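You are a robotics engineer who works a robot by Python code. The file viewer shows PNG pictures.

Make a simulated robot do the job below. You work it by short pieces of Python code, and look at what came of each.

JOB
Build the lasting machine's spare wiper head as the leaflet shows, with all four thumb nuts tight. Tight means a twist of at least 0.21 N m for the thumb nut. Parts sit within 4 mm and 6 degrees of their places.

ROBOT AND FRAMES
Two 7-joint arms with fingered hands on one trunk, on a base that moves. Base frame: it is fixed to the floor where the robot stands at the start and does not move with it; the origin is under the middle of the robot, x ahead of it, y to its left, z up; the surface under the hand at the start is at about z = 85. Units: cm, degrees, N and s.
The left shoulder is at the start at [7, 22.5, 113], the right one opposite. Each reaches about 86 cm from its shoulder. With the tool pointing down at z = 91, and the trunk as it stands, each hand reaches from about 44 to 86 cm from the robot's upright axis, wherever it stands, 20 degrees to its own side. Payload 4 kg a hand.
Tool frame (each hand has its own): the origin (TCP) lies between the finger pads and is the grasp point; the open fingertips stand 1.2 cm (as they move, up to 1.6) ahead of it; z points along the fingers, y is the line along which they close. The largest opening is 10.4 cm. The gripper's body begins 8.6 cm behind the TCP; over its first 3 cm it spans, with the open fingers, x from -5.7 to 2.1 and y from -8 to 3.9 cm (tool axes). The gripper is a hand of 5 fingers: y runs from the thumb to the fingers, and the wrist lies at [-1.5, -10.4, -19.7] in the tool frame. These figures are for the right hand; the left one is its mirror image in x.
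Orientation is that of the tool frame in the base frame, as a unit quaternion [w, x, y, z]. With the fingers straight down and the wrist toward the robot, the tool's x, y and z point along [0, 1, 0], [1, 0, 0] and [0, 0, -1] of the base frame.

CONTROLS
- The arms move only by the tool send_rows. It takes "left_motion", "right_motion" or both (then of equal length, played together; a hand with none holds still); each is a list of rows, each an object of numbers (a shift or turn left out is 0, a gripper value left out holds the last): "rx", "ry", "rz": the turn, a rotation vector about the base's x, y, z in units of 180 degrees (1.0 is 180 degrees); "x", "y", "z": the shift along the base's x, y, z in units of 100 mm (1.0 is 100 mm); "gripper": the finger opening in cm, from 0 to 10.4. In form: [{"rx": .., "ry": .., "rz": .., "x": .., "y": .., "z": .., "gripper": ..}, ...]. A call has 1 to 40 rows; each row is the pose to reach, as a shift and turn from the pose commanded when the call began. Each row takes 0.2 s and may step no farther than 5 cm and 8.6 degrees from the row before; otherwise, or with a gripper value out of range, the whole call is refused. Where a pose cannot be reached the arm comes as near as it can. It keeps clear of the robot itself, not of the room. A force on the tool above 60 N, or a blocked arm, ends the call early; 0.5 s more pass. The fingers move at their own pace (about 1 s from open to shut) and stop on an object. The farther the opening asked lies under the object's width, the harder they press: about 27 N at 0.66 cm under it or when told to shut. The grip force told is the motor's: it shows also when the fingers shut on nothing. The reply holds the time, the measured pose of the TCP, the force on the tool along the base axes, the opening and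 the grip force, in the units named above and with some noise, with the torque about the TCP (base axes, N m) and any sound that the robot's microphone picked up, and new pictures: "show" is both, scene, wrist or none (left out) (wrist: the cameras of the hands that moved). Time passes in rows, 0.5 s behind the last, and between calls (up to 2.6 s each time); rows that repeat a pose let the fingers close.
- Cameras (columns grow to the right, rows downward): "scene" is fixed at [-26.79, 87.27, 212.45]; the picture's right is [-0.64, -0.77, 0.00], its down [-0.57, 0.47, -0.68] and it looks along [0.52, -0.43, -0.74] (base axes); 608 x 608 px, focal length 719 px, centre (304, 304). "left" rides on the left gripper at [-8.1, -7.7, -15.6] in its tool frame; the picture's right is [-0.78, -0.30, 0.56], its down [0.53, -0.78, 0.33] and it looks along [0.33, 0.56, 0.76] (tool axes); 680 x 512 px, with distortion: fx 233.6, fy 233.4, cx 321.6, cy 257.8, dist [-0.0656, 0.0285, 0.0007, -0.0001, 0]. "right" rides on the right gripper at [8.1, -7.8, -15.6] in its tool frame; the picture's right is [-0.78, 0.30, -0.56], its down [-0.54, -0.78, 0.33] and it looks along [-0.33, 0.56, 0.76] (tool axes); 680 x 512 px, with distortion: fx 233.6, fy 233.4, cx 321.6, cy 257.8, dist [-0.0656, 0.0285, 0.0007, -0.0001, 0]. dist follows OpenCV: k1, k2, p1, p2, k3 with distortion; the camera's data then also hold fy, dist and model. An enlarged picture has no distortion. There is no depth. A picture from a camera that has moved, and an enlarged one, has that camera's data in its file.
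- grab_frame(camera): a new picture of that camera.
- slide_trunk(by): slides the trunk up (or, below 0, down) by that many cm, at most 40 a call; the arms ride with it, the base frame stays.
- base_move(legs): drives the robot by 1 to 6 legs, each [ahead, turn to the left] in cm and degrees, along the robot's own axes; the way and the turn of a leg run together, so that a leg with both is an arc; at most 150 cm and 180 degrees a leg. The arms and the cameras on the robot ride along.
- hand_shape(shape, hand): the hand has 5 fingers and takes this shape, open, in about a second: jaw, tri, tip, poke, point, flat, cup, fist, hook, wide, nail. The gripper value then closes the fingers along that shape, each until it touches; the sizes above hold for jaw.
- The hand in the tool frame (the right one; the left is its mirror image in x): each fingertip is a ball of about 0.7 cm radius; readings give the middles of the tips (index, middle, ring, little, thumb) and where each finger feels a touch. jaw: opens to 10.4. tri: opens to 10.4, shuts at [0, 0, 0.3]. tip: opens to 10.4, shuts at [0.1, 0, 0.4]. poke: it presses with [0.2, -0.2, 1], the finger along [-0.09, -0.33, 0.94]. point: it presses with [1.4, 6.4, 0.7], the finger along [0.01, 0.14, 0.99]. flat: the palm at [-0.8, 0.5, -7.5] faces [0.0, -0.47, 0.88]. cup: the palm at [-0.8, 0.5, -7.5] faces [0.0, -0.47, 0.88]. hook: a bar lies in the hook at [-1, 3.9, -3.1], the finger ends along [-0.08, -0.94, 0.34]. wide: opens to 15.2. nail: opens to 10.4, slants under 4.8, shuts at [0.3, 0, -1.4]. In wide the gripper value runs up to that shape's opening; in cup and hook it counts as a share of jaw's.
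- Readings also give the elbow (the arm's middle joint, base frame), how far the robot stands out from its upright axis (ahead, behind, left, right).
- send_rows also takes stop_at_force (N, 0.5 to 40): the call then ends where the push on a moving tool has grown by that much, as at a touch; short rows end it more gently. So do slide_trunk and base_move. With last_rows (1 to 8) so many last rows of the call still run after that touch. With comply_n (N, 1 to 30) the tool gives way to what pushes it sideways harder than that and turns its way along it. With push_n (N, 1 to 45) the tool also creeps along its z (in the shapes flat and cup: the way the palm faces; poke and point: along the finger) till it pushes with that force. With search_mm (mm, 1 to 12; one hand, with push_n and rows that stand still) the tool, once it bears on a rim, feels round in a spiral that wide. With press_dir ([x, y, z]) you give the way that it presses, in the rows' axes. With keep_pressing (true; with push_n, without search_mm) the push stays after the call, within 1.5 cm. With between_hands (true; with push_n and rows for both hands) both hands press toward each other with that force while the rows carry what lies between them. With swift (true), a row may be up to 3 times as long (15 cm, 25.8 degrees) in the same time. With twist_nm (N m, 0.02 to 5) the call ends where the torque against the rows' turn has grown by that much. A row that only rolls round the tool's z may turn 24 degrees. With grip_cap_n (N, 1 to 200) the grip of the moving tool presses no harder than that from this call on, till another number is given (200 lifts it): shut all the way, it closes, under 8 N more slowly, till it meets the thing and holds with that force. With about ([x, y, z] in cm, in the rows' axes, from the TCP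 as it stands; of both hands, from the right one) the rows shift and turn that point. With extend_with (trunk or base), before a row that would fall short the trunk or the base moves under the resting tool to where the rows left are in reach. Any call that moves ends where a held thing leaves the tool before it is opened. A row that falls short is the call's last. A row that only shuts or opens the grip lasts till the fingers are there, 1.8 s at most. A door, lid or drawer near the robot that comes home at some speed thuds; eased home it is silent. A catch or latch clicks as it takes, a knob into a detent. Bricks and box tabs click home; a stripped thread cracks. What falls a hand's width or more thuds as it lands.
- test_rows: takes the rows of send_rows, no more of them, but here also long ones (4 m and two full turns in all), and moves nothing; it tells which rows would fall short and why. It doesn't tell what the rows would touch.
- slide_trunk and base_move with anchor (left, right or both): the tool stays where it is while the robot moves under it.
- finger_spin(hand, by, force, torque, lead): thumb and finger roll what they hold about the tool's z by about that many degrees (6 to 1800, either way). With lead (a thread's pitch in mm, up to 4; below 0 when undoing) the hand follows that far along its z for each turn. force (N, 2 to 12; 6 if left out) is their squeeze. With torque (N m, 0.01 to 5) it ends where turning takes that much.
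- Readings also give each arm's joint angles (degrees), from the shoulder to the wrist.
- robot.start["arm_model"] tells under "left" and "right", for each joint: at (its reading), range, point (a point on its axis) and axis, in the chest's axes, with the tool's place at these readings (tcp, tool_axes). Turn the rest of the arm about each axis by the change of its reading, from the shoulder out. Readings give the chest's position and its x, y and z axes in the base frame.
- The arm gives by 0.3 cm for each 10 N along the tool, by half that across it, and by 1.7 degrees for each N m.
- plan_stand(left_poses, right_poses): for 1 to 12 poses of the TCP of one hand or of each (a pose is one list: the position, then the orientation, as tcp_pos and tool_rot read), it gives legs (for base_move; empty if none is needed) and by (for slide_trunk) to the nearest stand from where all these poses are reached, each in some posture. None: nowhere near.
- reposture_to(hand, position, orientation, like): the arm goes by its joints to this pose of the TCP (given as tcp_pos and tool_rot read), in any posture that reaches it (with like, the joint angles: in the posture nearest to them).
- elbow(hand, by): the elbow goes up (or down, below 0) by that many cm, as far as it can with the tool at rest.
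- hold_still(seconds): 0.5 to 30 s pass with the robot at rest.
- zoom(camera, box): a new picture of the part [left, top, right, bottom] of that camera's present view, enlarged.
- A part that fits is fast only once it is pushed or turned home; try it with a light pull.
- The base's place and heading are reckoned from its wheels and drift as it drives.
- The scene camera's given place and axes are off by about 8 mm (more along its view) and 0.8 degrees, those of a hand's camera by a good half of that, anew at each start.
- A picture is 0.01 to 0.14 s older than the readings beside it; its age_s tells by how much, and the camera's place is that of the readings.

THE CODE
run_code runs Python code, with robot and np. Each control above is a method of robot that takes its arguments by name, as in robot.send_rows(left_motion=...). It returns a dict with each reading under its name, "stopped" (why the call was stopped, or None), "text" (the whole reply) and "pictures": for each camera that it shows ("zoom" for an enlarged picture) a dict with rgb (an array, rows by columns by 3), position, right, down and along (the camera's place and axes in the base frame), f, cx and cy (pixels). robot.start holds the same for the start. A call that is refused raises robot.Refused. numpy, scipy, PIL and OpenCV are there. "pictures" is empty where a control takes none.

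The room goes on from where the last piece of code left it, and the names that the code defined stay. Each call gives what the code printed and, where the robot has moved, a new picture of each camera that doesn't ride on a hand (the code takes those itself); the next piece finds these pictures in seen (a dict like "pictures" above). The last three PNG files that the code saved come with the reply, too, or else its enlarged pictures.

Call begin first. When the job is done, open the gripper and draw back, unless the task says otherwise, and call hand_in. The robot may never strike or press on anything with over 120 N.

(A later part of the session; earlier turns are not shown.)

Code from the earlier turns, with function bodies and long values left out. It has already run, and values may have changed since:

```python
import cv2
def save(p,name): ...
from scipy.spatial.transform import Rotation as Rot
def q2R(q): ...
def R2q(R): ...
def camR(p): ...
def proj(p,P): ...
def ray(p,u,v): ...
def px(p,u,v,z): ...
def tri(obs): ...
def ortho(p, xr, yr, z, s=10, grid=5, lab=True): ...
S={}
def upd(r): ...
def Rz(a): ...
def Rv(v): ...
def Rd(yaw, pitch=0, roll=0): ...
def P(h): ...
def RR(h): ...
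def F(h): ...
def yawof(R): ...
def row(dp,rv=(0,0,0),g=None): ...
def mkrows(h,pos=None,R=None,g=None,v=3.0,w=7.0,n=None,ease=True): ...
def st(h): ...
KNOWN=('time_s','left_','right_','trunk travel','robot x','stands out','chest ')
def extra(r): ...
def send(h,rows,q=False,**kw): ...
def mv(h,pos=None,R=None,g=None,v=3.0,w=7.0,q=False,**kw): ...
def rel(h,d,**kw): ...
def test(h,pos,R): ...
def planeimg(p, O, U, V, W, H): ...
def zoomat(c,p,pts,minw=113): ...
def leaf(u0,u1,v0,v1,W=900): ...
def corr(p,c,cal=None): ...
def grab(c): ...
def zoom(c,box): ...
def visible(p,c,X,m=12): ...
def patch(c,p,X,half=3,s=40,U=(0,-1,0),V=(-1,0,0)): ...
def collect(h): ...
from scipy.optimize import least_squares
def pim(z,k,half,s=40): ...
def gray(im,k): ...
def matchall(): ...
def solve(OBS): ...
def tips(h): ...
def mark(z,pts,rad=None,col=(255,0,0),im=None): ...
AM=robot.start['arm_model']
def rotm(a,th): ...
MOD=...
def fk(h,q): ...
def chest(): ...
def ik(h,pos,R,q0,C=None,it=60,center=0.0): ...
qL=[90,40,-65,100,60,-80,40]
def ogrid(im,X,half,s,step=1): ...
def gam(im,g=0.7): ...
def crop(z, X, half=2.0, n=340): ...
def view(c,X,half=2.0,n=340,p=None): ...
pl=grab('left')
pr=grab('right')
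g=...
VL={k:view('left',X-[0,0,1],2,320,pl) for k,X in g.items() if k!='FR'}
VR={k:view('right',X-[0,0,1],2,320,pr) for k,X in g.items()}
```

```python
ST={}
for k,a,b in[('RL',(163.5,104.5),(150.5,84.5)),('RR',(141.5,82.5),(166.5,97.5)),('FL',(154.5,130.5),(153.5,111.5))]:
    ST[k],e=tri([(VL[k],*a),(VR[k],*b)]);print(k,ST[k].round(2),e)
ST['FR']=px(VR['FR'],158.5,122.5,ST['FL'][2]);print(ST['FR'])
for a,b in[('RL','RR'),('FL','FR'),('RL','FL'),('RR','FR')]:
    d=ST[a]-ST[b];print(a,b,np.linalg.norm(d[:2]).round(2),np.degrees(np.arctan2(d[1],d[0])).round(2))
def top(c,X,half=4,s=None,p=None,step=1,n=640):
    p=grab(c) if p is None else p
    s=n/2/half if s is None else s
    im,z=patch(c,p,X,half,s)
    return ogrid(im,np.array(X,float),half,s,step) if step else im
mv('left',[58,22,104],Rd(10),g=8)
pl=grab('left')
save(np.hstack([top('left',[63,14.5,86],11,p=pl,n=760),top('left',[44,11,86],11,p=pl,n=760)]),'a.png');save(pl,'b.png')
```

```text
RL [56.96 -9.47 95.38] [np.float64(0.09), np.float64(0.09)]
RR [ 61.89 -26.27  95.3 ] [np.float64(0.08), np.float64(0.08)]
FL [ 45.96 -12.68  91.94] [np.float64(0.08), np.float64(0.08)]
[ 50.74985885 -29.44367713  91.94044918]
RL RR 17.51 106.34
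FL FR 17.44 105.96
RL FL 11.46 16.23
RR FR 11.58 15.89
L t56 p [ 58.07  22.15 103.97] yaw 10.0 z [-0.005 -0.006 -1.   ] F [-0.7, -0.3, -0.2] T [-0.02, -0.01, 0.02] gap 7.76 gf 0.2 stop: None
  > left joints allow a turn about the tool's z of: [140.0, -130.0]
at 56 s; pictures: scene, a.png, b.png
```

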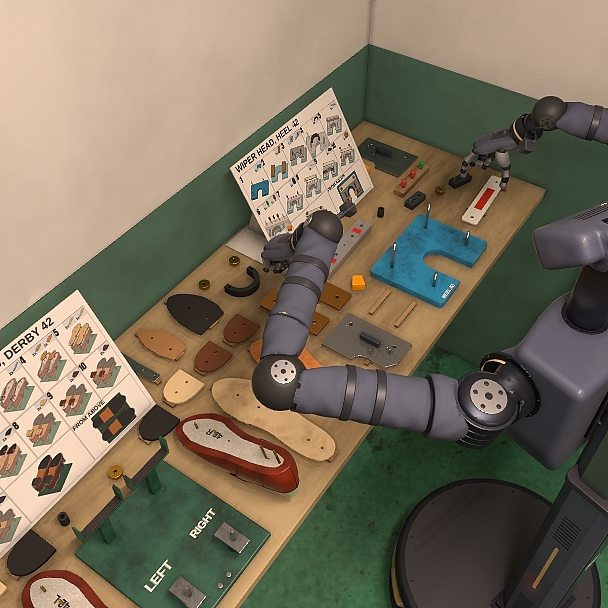

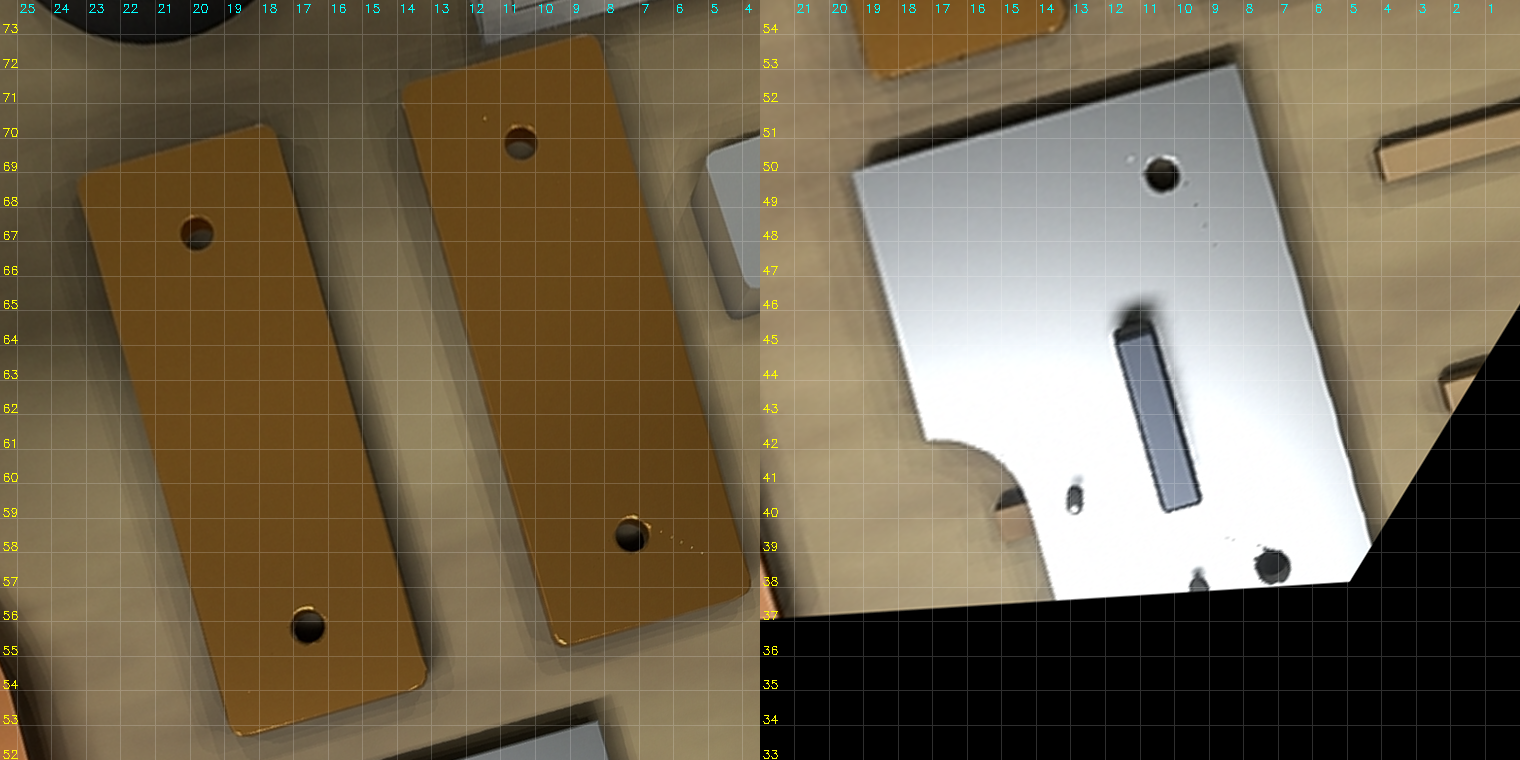

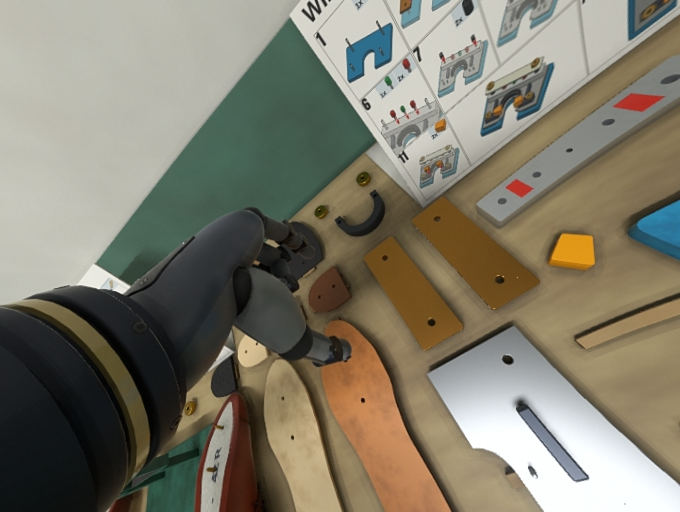

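```python
pr=grab('right');sc=grab('scene')
a=view('right',[63,10,86.5],9,700,pr);b=view('right',[45,10,86.5],9,700,pr)
save(np.hstack([gam(a['rgb']),gam(b['rgb'])]),'a.png')
save(np.hstack([gam(view('scene',[63,14,86.5],12,700,sc)['rgb']),gam(view('scene',[45,10,86.5],12,700,sc)['rgb'])]),'b.png')
```

```text
at 56 s; pictures: a.png, b.png
```

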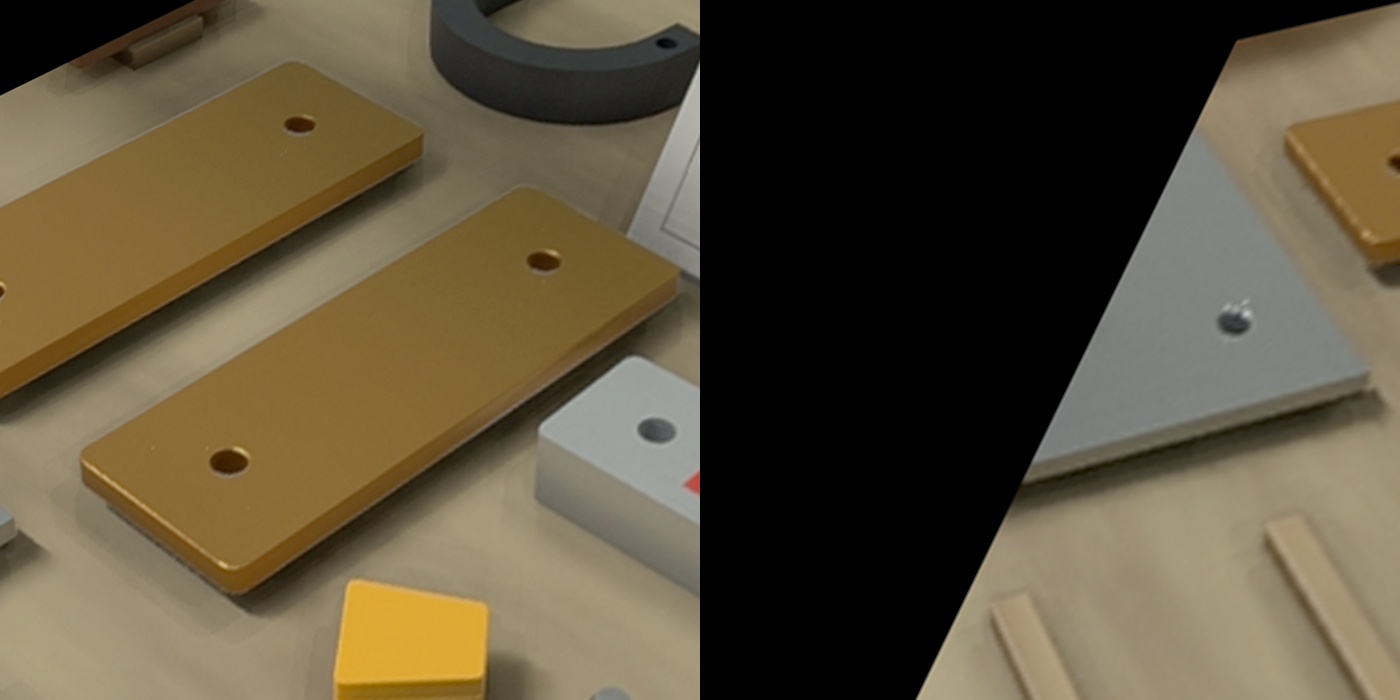

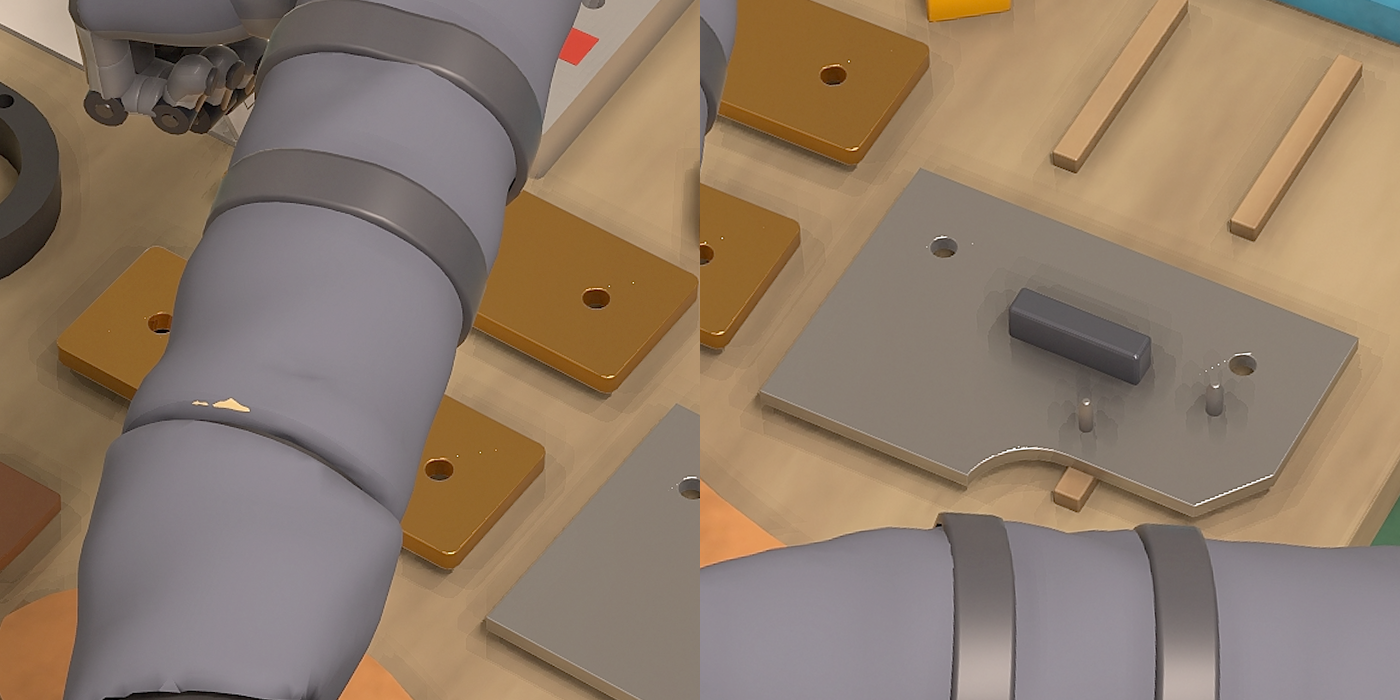

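```python
def o2w(X,half,n,u,v): return np.array([X[0]+half-v*2*half/n,X[1]+half-u*2*half/n,X[2]])
def tri2(items):
    # items: (camera position, world point on the ray)
    A=np.zeros((3,3));b=np.zeros(3)
    for o,X in items:
        d=X-o;d=d/np.linalg.norm(d);M=np.eye(3)-np.outer(d,d);A+=M;b+=M@o
    X0=np.linalg.solve(A,b);return X0,[round(float(np.linalg.norm(np.cross(X0-o,(X-o)/np.linalg.norm(X-o)))),2) for o,X in items]
C=[63,14.5,86]
for nm,(u,v),(ua_,va_) in[('B rear',(521,142),(544,261)),('B front',(632,534),(229,461)),('A rear',(197,232),(299,124))]:
    print(nm,tri2([(pl['position'],o2w(C,11,760,u,v)),(a['position'],px(a,ua_,va_,86))]))
print('wiper hole',tri2([(pl['position'],o2w([44,11,86],11,760,1162-760,174)),(b['position'],px(b,1235-700,322,86))]))
# side height of spacer corner, bar corner
def hgt(v,top,bot,z):
    T=px(v,*top,z);d=ray(v,*bot);o=v['position'];t=((T-o)[:2]@d[:2])/(d[:2]@d[:2]);return T,(o+t*d)[2]
print(hgt(a,(679,276),(679,299),86.8),hgt(a,(539,433),(536,497),87.29),hgt(b,(1368-700,372),(1368-700,387),86.6))
```

```text
B rear (array([69.34854238, 10.4818011 , 86.79126216]), [0.1, 0.1])
B front (array([58.27292518,  7.35263081, 86.85305865]), [0.08, 0.08])
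A rear (array([66.8073649 , 19.63787659, 86.7818284 ]), [0.1, 0.1])
wiper hole (array([49.92333062, 10.416672  , 86.69024966]), [0.06, 0.06])
(array([71.98638681,  8.116628  , 86.8       ]), np.float64(86.03830545995456)) (array([64.91919711,  4.15672016, 87.29      ]), np.float64(85.20640271886253)) (array([52.94311287,  8.3508154 , 86.6       ]), np.float64(86.08516602005693))
at 56 s; pictures: none, as the robot has not moved
```

```python
TZ=85.25
print('corner',px(pr,1053-680,478,TZ),px(sc,546,189,TZ),px(sc,362,121,TZ),px(sc,235,608,TZ))
def reach(h,pos,R,q0=None,C=None):
    q,e,m,el=ik(h,pos,R,S[h+'_joint angles'] if q0 is None else q0,C,center=1)
    return 'err %.2f margin %.0f q %s elbow %s'%(e,m,q.round(0),el.round(0))
for pos in([63.8,8.9,87],[61.3,18,87],[56.3,-27.9,88],[56.3,-27.9,98],[51.5,-11,88],[51.5,-11,98]):
    print(pos,reach('left',pos,Rd(-74)))
    print('   roll20',reach('left',pos,Rd(-74,0,20)))
for pos in([56.3,-27.9,88],[56.3,-27.9,98],[48,0,87]):
    print(pos,reach('right',pos,Rd(106),[90,40,65,100,-60,-80,-40]))
upd(robot.hand_shape(shape='tri',hand='left'))
for g_ in(8,7,6,5.2,3,1.2):
    send('left',[row([0,0,0],g=g_)]*2,q=True);print(g_,S['left_finger_gap'],S['left_fingertips'])
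```

```text
corner [ 53.29851411 -65.50971373  85.25      ] [ 54.27180309 -68.1116597   85.25      ] [112.44086702 -51.18013031  85.25      ] [16.03966625 67.43641057 85.25      ]
[63.8, 8.9, 87] err 0.00 margin 47 q [ 73.  27. -68.  67.  94. -68. -42.] elbow [ 36.  36. 104.]
   roll20 err 0.00 margin 57 q [ 74.  35. -77.  87.  77. -51. -31.] elbow [ 34.  40. 105.]
[61.3, 18, 87] err 0.00 margin 46 q [ 71.  40. -67.  75.  99. -69. -47.] elbow [ 32.  42. 104.]
   roll20 err 0.00 margin 50 q [ 72.  49. -75.  94.  84. -51. -40.] elbow [ 29.  46. 106.]
[56.3, -27.9, 88] err 0.12 margin 0 q [ 85. -23. -90.  35.  98. -52. -21.] elbow [ 37.   8. 109.]
   roll20 err 0.00 margin 3 q [ 80. -20. -85.  53.  58. -54.  -2.] elbow [ 37.  10. 107.]
[56.3, -27.9, 98] err 0.17 margin 0 q [ 97. -23. -90.  35. 107. -58. -19.] elbow [ 37.   8. 116.]
   roll20 err 0.00 margin 3 q [ 93. -20. -84.  54.  71. -58.  -3.] elbow [ 37.  10. 114.]
[51.5, -11, 88] err 0.00 margin 36 q [ 76.  13. -80.  88.  78. -59.  -2.] elbow [ 39.  28. 105.]
   roll20 err 0.00 margin 36 q [ 78.  13. -86.  99.  53. -60.  11.] elbow [ 39.  28. 106.]
[51.5, -11, 98] err 0.00 margin 36 q [ 87.  13. -77.  87.  87. -66.  -0.] elbow [ 40.  28. 111.]
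   roll20 err 0.00 margin 36 q [ 92.  13. -83. 100.  67. -64.  11.] elbow [ 40.  28. 113.]
[56.3, -27.9, 88] err 12.08 margin 0 q [ 106.  -21.  117.   79.  -94. -106.  172.] elbow [ 38. -12. 120.]
[56.3, -27.9, 98] err 9.21 margin 0 q [ 107.  -21.  105.   89.  -93. -115.  172.] elbow [ 37. -12. 121.]
[48, 0, 87] err 14.86 margin 0 q [111. -23. 147.  98. -86. -99. 172.] elbow [ 37. -11. 121.]
  > left_mean force: [-0.14, 0.03, -0.19]
  > right_mean force: [0.01, -0.14, 0.09]
  > left joints allow a turn about the tool's z of: [140.0, -130.0]
8 8.01 [[-0.81, 4.74, 0.41], [0.89, 4.7, 0.35], [2.54, -0.69, -5.56], [3.65, -0.8, -6.19], [0.05, -4.69, 0.34]]
  > left_mean force: [-0.01, -0.11, -0.23]
  > right_mean force: [0.01, -0.08, -0.23]
  > left joints allow a turn about the tool's z of: [140.0, -130.0]
7 7.06 [[-0.79, 4.16, 0.38], [0.86, 4.19, 0.35], [2.54, -0.69, -5.56], [3.68, -0.75, -6.1], [0.01, -4.28, 0.28]]
  > left_mean force: [0.04, 0.0, 0.16]
  > right_mean force: [-0.1, 0.02, 0.03]
  > left joints allow a turn about the tool's z of: [140.0, -130.0]
6 5.92 [[-0.84, 3.69, 0.41], [0.9, 3.71, 0.4], [2.54, -0.69, -5.56], [3.53, -0.81, -6.2], [0.1, -3.71, 0.23]]
  > left_mean force: [0.15, -0.08, 0.03]
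  > right_mean force: [0.06, 0.13, -0.13]
  > left joints allow a turn about the tool's z of: [140.0, -130.0]
5.2 5.08 [[-0.85, 3.31, 0.38], [0.93, 3.34, 0.42], [2.54, -0.69, -5.56], [3.71, -0.8, -6.19], [-0.07, -3.37, 0.31]]
  > left_mean force: [-0.02, 0.06, -0.18]
  > right_mean force: [0.07, 0.27, -0.08]
  > left joints allow a turn about the tool's z of: [140.0, -130.0]
3 2.69 [[-0.78, 2.02, 0.42], [0.94, 2.09, 0.27], [2.54, -0.69, -5.56], [3.63, -0.81, -6.27], [-0.07, -1.82, 0.32]]
  > left_mean force: [0.13, -0.04, 0.32]
  > right_mean force: [0.13, 0.08, 0.12]
  > left joints allow a turn about the tool's z of: [140.0, -130.0]
1.2 1.0 [[-0.86, 1.29, 0.43], [0.83, 1.32, 0.4], [2.54, -0.69, -5.56], [3.69, -0.75, -6.23], [-0.04, -1.29, 0.33]]
at 64 s; pictures: scene
```

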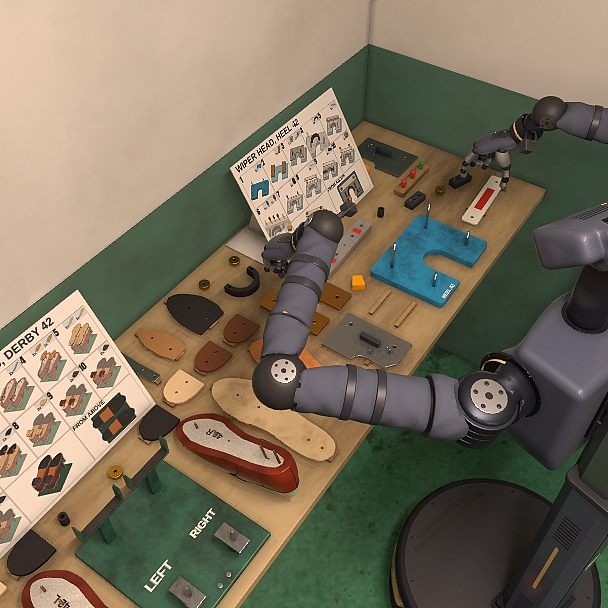

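```python
def extra(r):
    for l in r['text'].split('\n'):
        if l.startswith(('left joints allow','right joints allow','left_mean','right_mean')): continue
        if not l.startswith(KNOWN): print('  >',l)
        elif l.startswith(('left_','right_')) and l.split(':')[0].split('_',1)[1] not in('tcp_pos','tool_rot','wrist_force','ft_torque','finger_gap','gripper_force','shape','fingertips','joint angles','elbow'): print('  >',l)
def go(h,pos=None,R=None,g=None,v=3.0,w=7.0,fine=True,**kw):
    rows=mkrows(h,pos,R,g,v,w)
    t=robot.test_rows(**{h+'_motion':rows[:40]})
    if not t['text'].startswith('every'): print('NOT MOVED:',t['text'][:400]);raise RuntimeError('reach')
    r=mv(h,pos,R,g,v,w,q=True,**kw)
    if r['stopped']: st(h);raise RuntimeError('stopped')
    if fine:
        for i in range(2):
            e=0 if pos is None else np.linalg.norm(P(h)-pos);er=0 if R is None else np.degrees(Rot.from_matrix(R@RR(h).T).magnitude())
            if e<0.05 and er<0.25: break
            r=mv(h,pos,R,q=True)
    st(h);return r
HD=16.1
UU=np.array([np.cos(np.radians(HD)),np.sin(np.radians(HD)),0]);WW=np.array([-UU[1],UU[0],0])
go('left',[61.3,18.1,100],Rd(-74.3),g=7.4)
go('left',[61.3,18.1,90],Rd(-74.3))
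print(S['left_joint angles'],S['left_elbow'])
pl=grab('left');pr=grab('right')
save(np.hstack([gam(view('right',P('left'),8,600,pr)['rgb']),top('left',[60,18,86.85],8,p=pl,n=600)]),'a.png');save(pl,'b.png')
```

```text
L t69 p [ 61.26  18.11 100.  ] yaw -74.3 z [-0.006  0.001 -1.   ] F [-0.2, 0.8, 0.5] T [-0.02, -0.01, -0.02] gap 7.51 gf 0.1 stop: None
L t71 p [61.31 18.19 89.97] yaw -74.1 z [-0.004 -0.003 -1.   ] F [0.2, 0.1, 0.5] T [-0.01, 0.02, -0.02] gap 7.51 gf 0.0 stop: None
[80.0, 42.1, -77.8, 74.6, 108.0, -66.6, -47.6] [32.74, 43.24, 108.25]
at 71 s; pictures: scene, a.png, b.png
```

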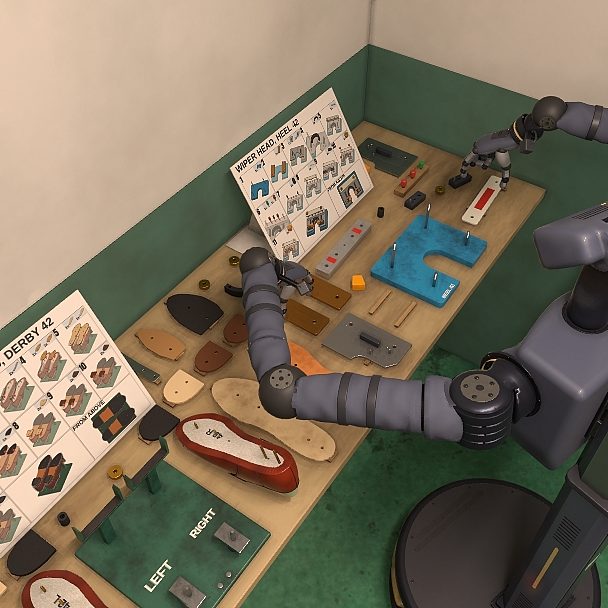

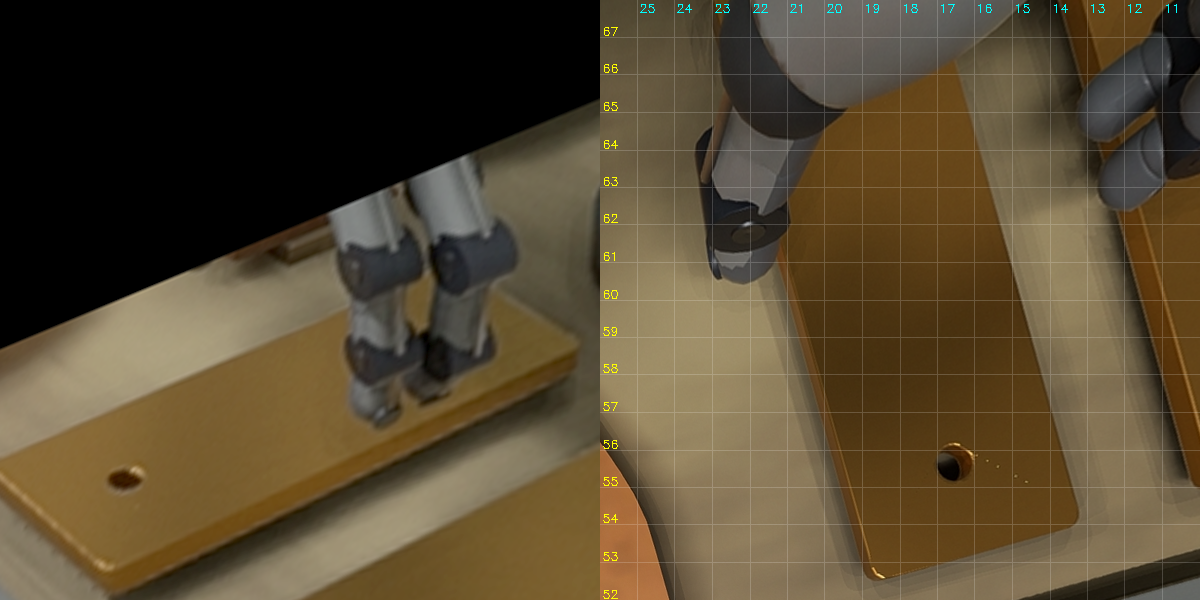

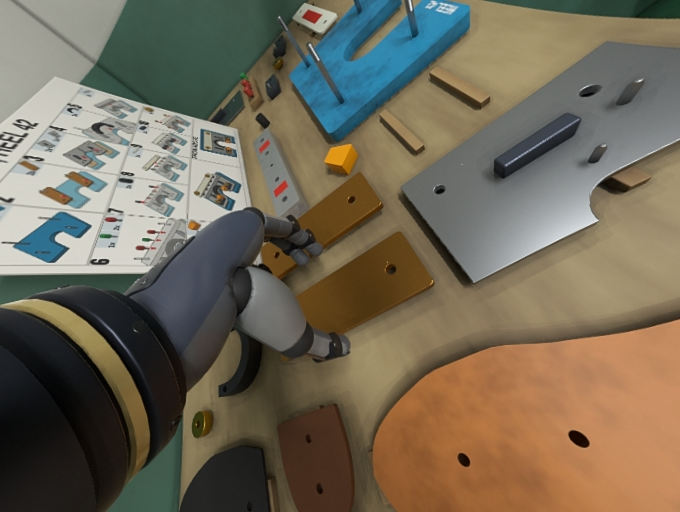

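```python
r=mv('left',[61.22,18.08,86.78],Rd(-74.3),v=1,stop_at_force=4)
r=send('left',[row([0,0,0],g=4.5)],grip_cap_n=18)
print(r['text'])
r=upd(robot.hold_still(seconds=0.5));print(r['left_mean force'])
pl=grab('left');save(view('left',P('left'),7,700,pl),'a.png')
```

```text
L t73 p [61.24 18.19 86.71] yaw -74.1 z [-0.004 -0.003 -1.   ] F [0.4, 0.1, 0.1] T [0.02, -0.01, -0.01] gap 7.51 gf 0.0 stop: None
L t74 p [61.15 18.03 86.69] yaw -74.3 z [-0.004 -0.003 -1.   ] F [0.9, -1.4, -1.5] T [0.01, -0.01, -0.04] gap 5.12 gf 17.4 stop: None
  > left_touch: [[-0.88, 2.87, 0.43], [0.98, 2.96, 0.37], -, -, [0.0, -2.91, 0.19]]
time_s: 73.9
left_tcp_pos: [61.15, 18.03, 86.69]
left_tool_rot: [0.001, 0.991, 0.137, -0.002]
left_wrist_force: [0.9, -1.4, -1.5]
left_mean force: [0.21, -0.91, 0.16]
left_ft_torque: [0.01, -0.01, -0.04]
left_finger_gap: 5.12
left_gripper_force: 17.4
left_shape: tri
left_fingertips: [[-0.91, 3.32, 0.41], [0.9, 3.3, 0.42], [2.35, -0.71, -5.93], [3.57, -0.85, -6.57], [0.0, -3.36, 0.22]]
left_touch: [[-0.88, 2.87, 0.43], [0.98, 2.96, 0.37], -, -, [0.0, -2.91, 0.19]]
left_joint angles: [76.6, 41.8, -77.8, 74.2, 107.0, -64.1, -49.3]
left_elbow: [32.41, 42.97, 106.43]
right_tcp_pos: [51.98, -32.27, 106.01]
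right_tool_rot: [-0.002, 0.537, 0.844, 0.0]
right_wrist_force: [0.0, 0.0, 0.0]
right_mean force: [0.05, -0.04, 0.14]
right_ft_torque: [-0.03, -0.01, 0.04]
right_finger_gap: 7.74
right_gripper_force: 0.0
right_shape: tip
right_fingertips: [[-0.02, 4.74, 0.45], [-0.9, -0.37, -4.76], [-2.49, -0.69, -5.52], [-3.61, -0.78, -6.15], [-0.02, -4.85, 0.26]]
right_joint angles: [-29.7, 114.1, 40.0, 106.2, 108.3, -54.7, 6.7]
right_elbow: [15.81, -51.44, 124.19]
left joints allow a turn about the tool's z of: [70.0, -220.0]
trunk travel left (down, up): [-61.9, 32.1]
robot x, y, heading: [-0.16, -0.3, -0.1]
stands out: [67.8, 27.0, 50.2, 59.8]
chest position: [0.04, -0.02, 112.16]
chest axes: [[1.0, -0.0001, -0.0002], [0.0001, 1.0, 0.0003], [0.0002, -0.0003, 1.0]]
[0.22, -1.53, 0.08]
at 74 s; pictures: scene, a.png
```

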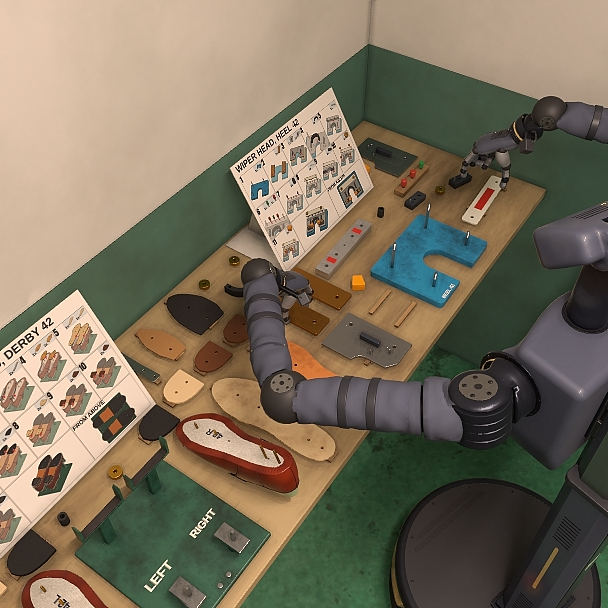

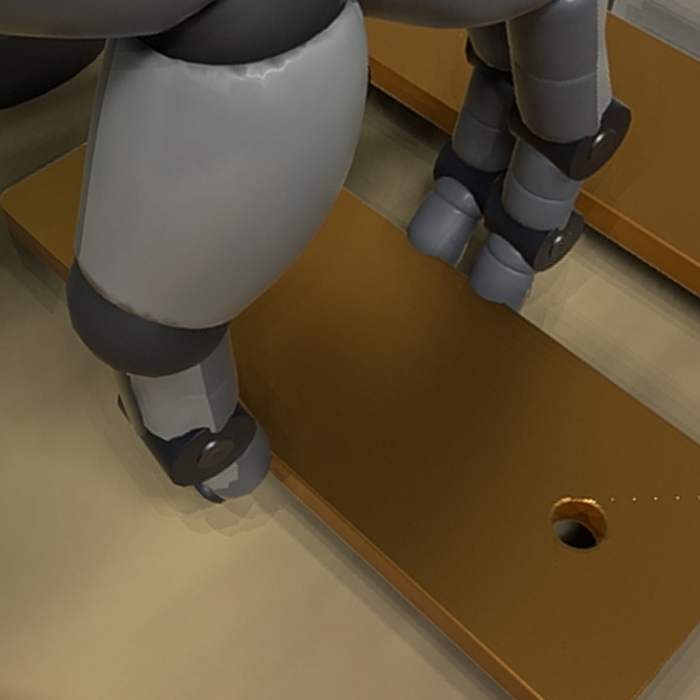

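```python
def weigh(h,t=1):
    r=upd(robot.hold_still(seconds=t));print('mean F',r[h+'_mean force'],'T',r[h+'_ft_torque'],'gap',r[h+'_finger_gap'],'touch',r.get(h+'_touch'));return np.array(r[h+'_mean force'])
rel('left',[0,0,2.5],v=0.8);weigh('left')
rel('left',[0,0,9],v=2);weigh('left')
go('right',[52,-36,100],Rd(55))
print(S['right_joint angles'],S['right_elbow'])
pr=grab('right');pl=grab('left');save(np.hstack([pl['rgb'],pr['rgb']]),'a.png')
```

```text
L t76 p [61.22 18.07 89.18] yaw -74.3 z [-0.006 -0.003 -1.   ] F [-0.5, -1.4, -6.4] T [-0.02, -0.01, 0.0] gap 4.95 gf 18.5 stop: None
  > left_touch: [[-0.88, 2.76, 0.39], [0.88, 2.8, 0.42], -, -, [-0.01, -3.07, 0.3]]
mean F [-0.16, -0.11, -6.35] T [0.0, 0.0, -0.03] gap 4.95 touch [[-0.88, 2.81, 0.47], [0.92, 2.85, 0.44], None, None, [0.0, -2.97, 0.27]]
L t79 p [61.11 17.99 98.2 ] yaw -74.3 z [-0.006 -0.003 -1.   ] F [0.0, -0.3, -6.1] T [-0.01, 0.01, -0.02] gap 4.95 gf 18.1 stop: None
  > left_touch: [[-0.9, 2.77, 0.46], [0.85, 2.84, 0.45], -, -, [0.04, -2.99, 0.29]]
mean F [-0.14, -0.06, -6.32] T [0.02, 0.01, 0.01] gap 4.95 touch [[-0.88, 2.77, 0.45], [0.91, 2.86, 0.35], None, None, [0.08, -2.98, 0.27]]
  > left_touch: [[-0.95, 2.84, 0.43], [0.91, 2.8, 0.44], -, -, [-0.11, -2.94, 0.18]]
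  > left_touch: [[-0.89, 2.79, 0.41], [0.91, 2.74, 0.37], -, -, [-0.02, -3.02, 0.29]]
  > left_touch: [[-0.93, 2.77, 0.42], [0.99, 2.8, 0.36], -, -, [-0.08, -3.07, 0.32]]
R t84 p [ 52.07 -35.96  99.89] yaw 55.2 z [ 0.008 -0.002 -1.   ] F [-0.8, -0.1, -0.6] T [-0.01, 0.0, 0.0] gap 7.74 gf 0.0 stop: None
[-44.8, 110.1, 45.5, 93.6, 128.9, -59.4, -45.0] [16.68, -52.74, 120.21]
at 84 s; pictures: scene, a.png
```

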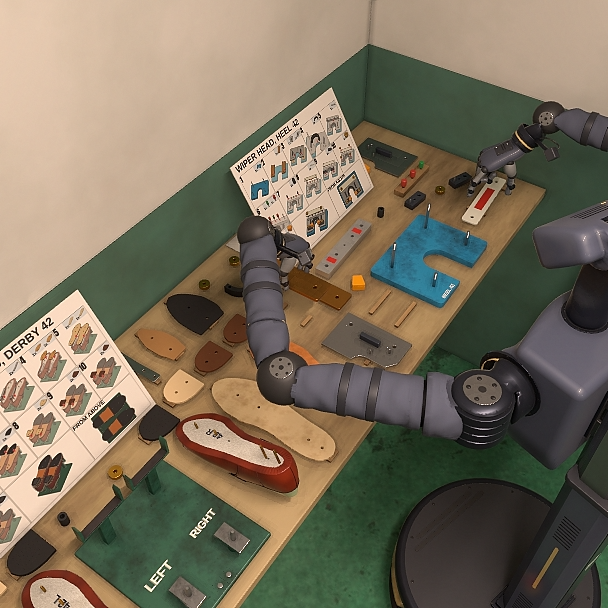

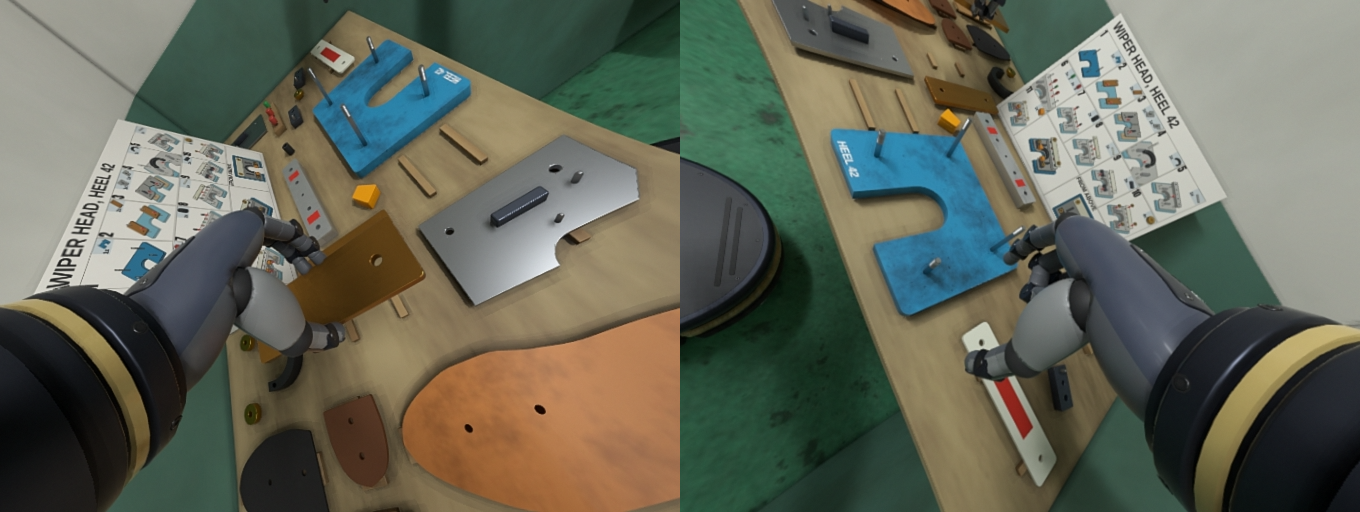

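```python
def extra(r):
    for l in r['text'].split('\n'):
        if l.startswith(('left joints allow','right joints allow','left_mean','right_mean','left_touch','right_touch')): continue
        if not l.startswith(KNOWN): print('  >',l)
        elif l.startswith(('left_','right_')) and l.split(':')[0].split('_',1)[1] not in('tcp_pos','tool_rot','wrist_force','ft_torque','finger_gap','gripper_force','shape','fingertips','joint angles','elbow'): print('  >',l)
CL=(ST['RL']+ST['FL'])/2
go('left',[CL[0],CL[1],98.0],Rd(-73.9),v=2.5)
pr=grab('right');pl=grab('left');save(np.hstack([pl['rgb'],pr['rgb']]),'a.png')
zt=P('left')[2]+0.15
A1=view('right',[*ST['RL'][:2],zt-1],3,480,pr);A2=view('right',[*ST['FL'][:2],zt],3,480,pr);A3=view('left',[*ST['FL'][:2],zt],3,480,pl)
save(np.hstack([A1['rgb'],A2['rgb'],A3['rgb']]),'b.png')
```

```text
L t88 p [ 51.57 -11.23  98.06] yaw -73.7 z [ 0.002  0.002 -1.   ] F [-0.3, 0.2, -5.7] T [-0.06, 0.01, -0.02] gap 4.93 gf 17.5 stop: None
at 88 s; pictures: scene, a.png, b.png
```

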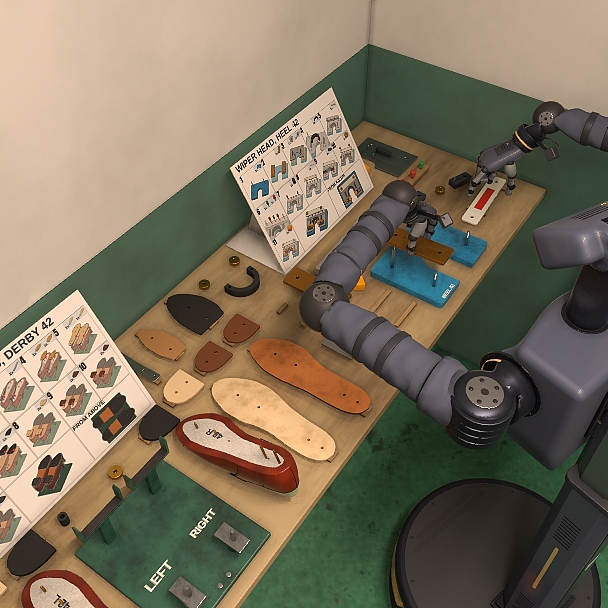

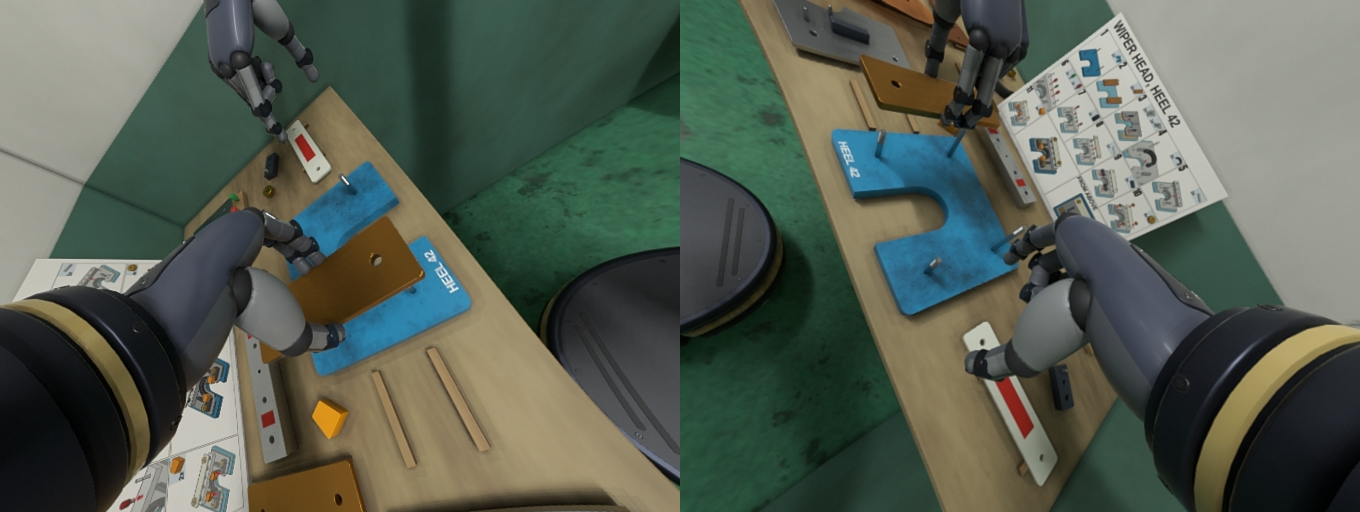

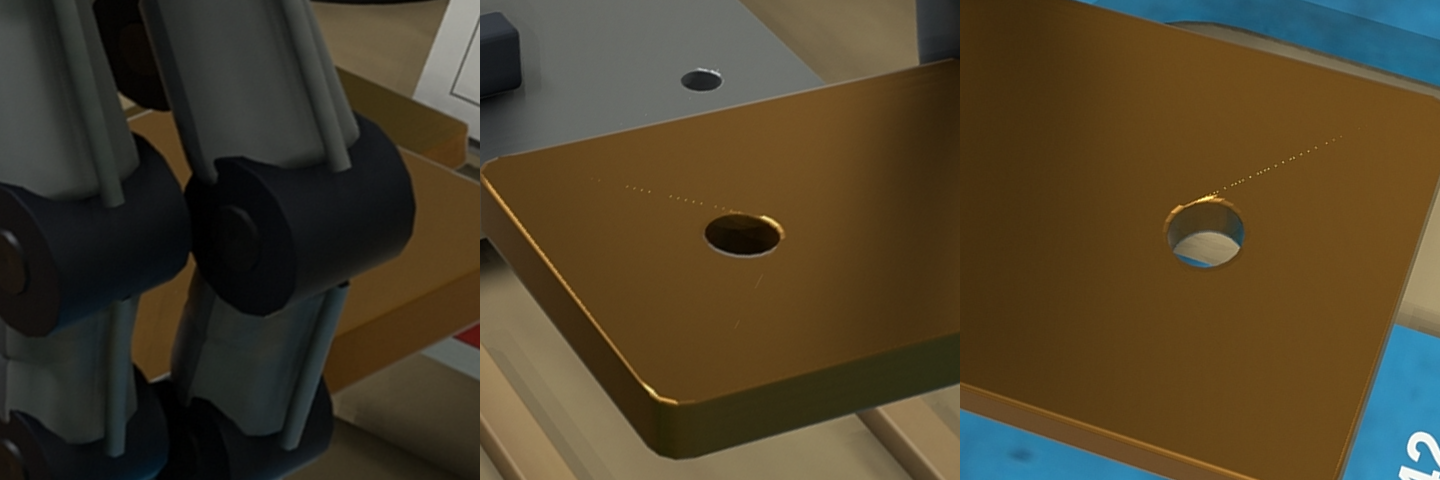

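```python
Hf,e=tri([(A2,264.5,235),(A3,245,232)]);print(Hf,e,ST['FL'])
def circ(c,r,n=24): a=np.linspace(0,2*np.pi,n+1);return np.array(c,float)+r*np.stack([np.cos(a),np.sin(a),0*a],1)
def rect(u0,u1,w0,w1,z=0): return np.array([[u0,w0,z],[u1,w0,z],[u1,w1,z],[u0,w1,z],[u0,w0,z]],float)
def draw(v,lines,col=(0,255,0),im=None,g=0.75):
    im=gam(np.ascontiguousarray(v['rgb']),g) if im is None else im
    for L in lines:
        uv=proj(v,L)
        if np.isnan(uv).any(): continue
        cv2.polylines(im,[np.round((uv-.5)*16).astype(np.int32)],False,col,1,cv2.LINE_AA,4)
    return im
def put(lines,o,R): return [np.array(o,float)+L@R.T for L in lines]
SP=[rect(-8.25,8.25,-2.9,2.9),circ([5.75,0,0],.48),circ([-5.75,0,0],.48)]
def studlines(): return [circ(ST[k],.3) for k in ST]
o=Hf+5.75*UU
B1=view('right',o-[0,0,1],9,760,pr);B2=view('left',o,9,760,pl)
save(np.hstack([draw(B,put(SP,o,Rz(HD))+studlines()) for B in(B1,B2)]),'a.png')
```

```text
[ 46.10471794 -12.79510083  98.27952748] [np.float64(0.15), np.float64(0.15)] [ 45.95601239 -12.67873132  91.94044918]
at 88 s; pictures: a.png
```

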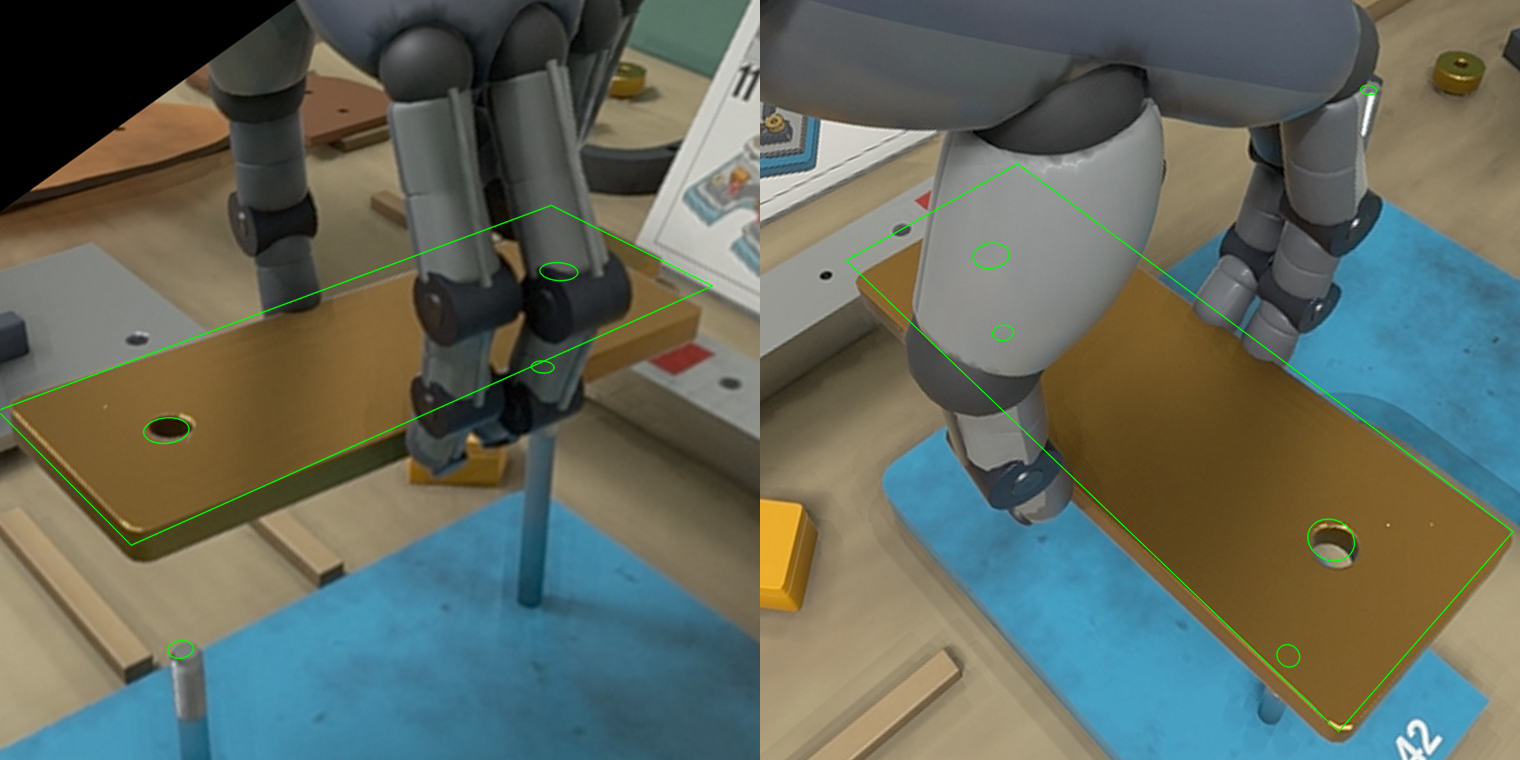

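```python
from scipy.ndimage import map_coordinates
def samp(poly,step=0.25,closed=True):
    pts=[];tg=[]
    for a_,b_ in zip(poly[:-1],poly[1:]):
        L=np.linalg.norm(b_-a_)
        if L<1e-6: continue
        n=max(1,int(L/step))
        for i in range(n): pts.append(a_+(b_-a_)*(i+.5)/n);tg.append((b_-a_)/L)
    return np.array(pts),np.array(tg)
def rrect(u0,u1,w0,w1,r=0.4,z=0):
    o=[]
    for (cu,cw,a0) in[(u1-r,w0+r,-90),(u1-r,w1-r,0),(u0+r,w1-r,90),(u0+r,w0+r,180)]:
        for a_ in np.radians(np.linspace(a0,a0+90,4)): o.append([cu+r*np.cos(a_),cw+r*np.sin(a_),z])
    return np.array(o+[o[0]])
def prism(outline,t,holes=(),step=0.25):
    # outline counter-clockwise at its top; returns edge samples (point,tangent,side normal or 0)
    p,tg=samp(outline,step);nrm=np.cross(tg,[0,0,1.])
    E=[(p,tg,0*nrm),(p-[0,0,t],tg,nrm)]
    for (u,w,r) in holes:
        p,tg=samp(circ([u,w,outline[0][2]],r,20),1);E.append((p,tg,0*p))
    return tuple(np.concatenate(x) for x in zip(*E))
def join(*M): return tuple(np.concatenate(x) for x in zip(*M))
def vis(M,o,R,v):
    X=o+M[0]@R.T;n=M[2]@R.T;d=v['position']-X;d/=np.linalg.norm(d,axis=1)[:,None]
    return (np.abs(M[2]).sum(1)==0)|((n*d).sum(1)>0.08)
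def fit(M,o,R,views,free=(0,1,2,3,4,5),wins=(0.5,0.35,0.25,0.15,0.1,0.07,0.05,0.05),prior=0.02):
    o=np.array(o,float);R=R.copy();free=list(free)
    ims=[cv2.GaussianBlur(np.sqrt(v['rgb'].astype(np.float32)+4),(0,0),1.0) for v in views]
    for win in wins:
        ob=[]
        for v,im in zip(views,ims):
            m=vis(M,o,R,v);p=M[0][m];X=o+p@R.T;uv=proj(v,X);t=proj(v,X+0.05*M[1][m]@R.T)-uv
            t/=np.linalg.norm(t,axis=1)[:,None]+1e-9;n=np.stack([-t[:,1],t[:,0]],1)
            s=v['f']/np.linalg.norm(o-v['position']);K=int(max(3,2*win*s));k=np.arange(-K,K+1)
            ok=(uv[:,0]>3)&(uv[:,1]>3)&(uv[:,0]<im.shape[1]-3)&(uv[:,1]<im.shape[0]-3)
            p,uv,n,t=p[ok],uv[ok],n[ok],t[ok]
            if len(p)==0: continue
            prof=0
            for j in(-2,0,2):
                Q=uv[:,None]+k[None,:,None]*n[:,None]+j*t[:,None]-.5
                prof=prof+np.stack([map_coordinates(im[...,c],[Q[...,1],Q[...,0]],order=1,mode='nearest') for c in range(3)],-1)/3
            gm=np.linalg.norm(np.gradient(prof,axis=1),axis=2)
            pk=np.zeros_like(gm,bool);pk[:,1:-1]=(gm[:,1:-1]>=gm[:,:-2])&(gm[:,1:-1]>=gm[:,2:])
            scv=np.sqrt(gm)*pk*np.exp(-.5*(k/(win*s))**2);i=np.clip(scv.argmax(1),1,2*K-1);ar=np.arange(len(i))
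            g0,g1,g2=gm[ar,i-1],gm[ar,i],gm[ar,i+1];d=k[i]+np.clip(.5*(g0-g2)/(g0-2*g1+g2-1e-9),-.5,.5)
            w=np.clip(g1/0.4,0,1)*(g1>0.1)*(scv.max(1)>0)
            ob.append((v,p,uv+d[:,None]*n,n,w/s))
        def res(x):
            y=np.zeros(6);y[free]=x;R2=Rv(y[3:])@R
            return np.concatenate([((proj(v,o+y[:3]+p@R2.T)-tq)*n).sum(1)*w for v,p,tq,n,w in ob]+[x*prior])
        s_=least_squares(res,np.zeros(len(free)),loss='cauchy',f_scale=win/4)
        y=np.zeros(6);y[free]=s_.x;o=o+y[:3];R=Rv(y[3:])@R
    rr=np.abs(res(s_.x));ww=np.concatenate([x[4] for x in ob]);inl=((rr[:len(ww)]<0.03)&(ww>0)).mean()
    return o,R,inl
def show(M,o,R,v,lines=(),g=0.75):
    im=gam(np.ascontiguousarray(v['rgb']),g)
    for u_,v_ in proj(v,o+M[0][vis(M,o,R,v)]@R.T):
        if np.isfinite(u_) and abs(u_)<5000 and abs(v_)<5000: cv2.circle(im,(int((u_-.5)*16),int((v_-.5)*16)),14,(0,255,0),-1,cv2.LINE_AA,4)
    return draw(v,lines,(255,0,0),im)
def pp(o,R,*a): print('o',np.round(o,2),'yaw %.2f'%np.degrees(np.arctan2(R[1,0],R[0,0])),'tilt',np.degrees(R[:2,2]).round(2),*a)
MSP=prism(rrect(-8.25,8.25,-2.95,2.95,.5),0.8,[(5.75,0,.48),(-5.75,0,.48)])
R1=Rv(2.7*WW)@Rz(HD);o1=Hf+R1@[5.75,0,0]
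res_=[]
for vs in([B1,B2],[B1],[B2]):
    o2,R2,inl=fit(MSP,o1,R1,vs);pp(o2,R2,inl);res_.append((o2,R2))
o2,R2=res_[0]
save(np.hstack([show(MSP,o2,R2,B,studlines()) for B in(B1,B2)]),'a.png')
```

```text
o [ 51.76 -11.15  97.99] yaw 16.07 tilt [2.62 2.5 ] 0.45484949832775917
o [ 51.97 -10.32  97.44] yaw 14.08 tilt [ 1.28 -0.29] 0.6153846153846154
o [ 51.41 -11.2   98.08] yaw 16.42 tilt [ 3.21 -2.48] 0.5734767025089605
at 88 s; pictures: a.png
```

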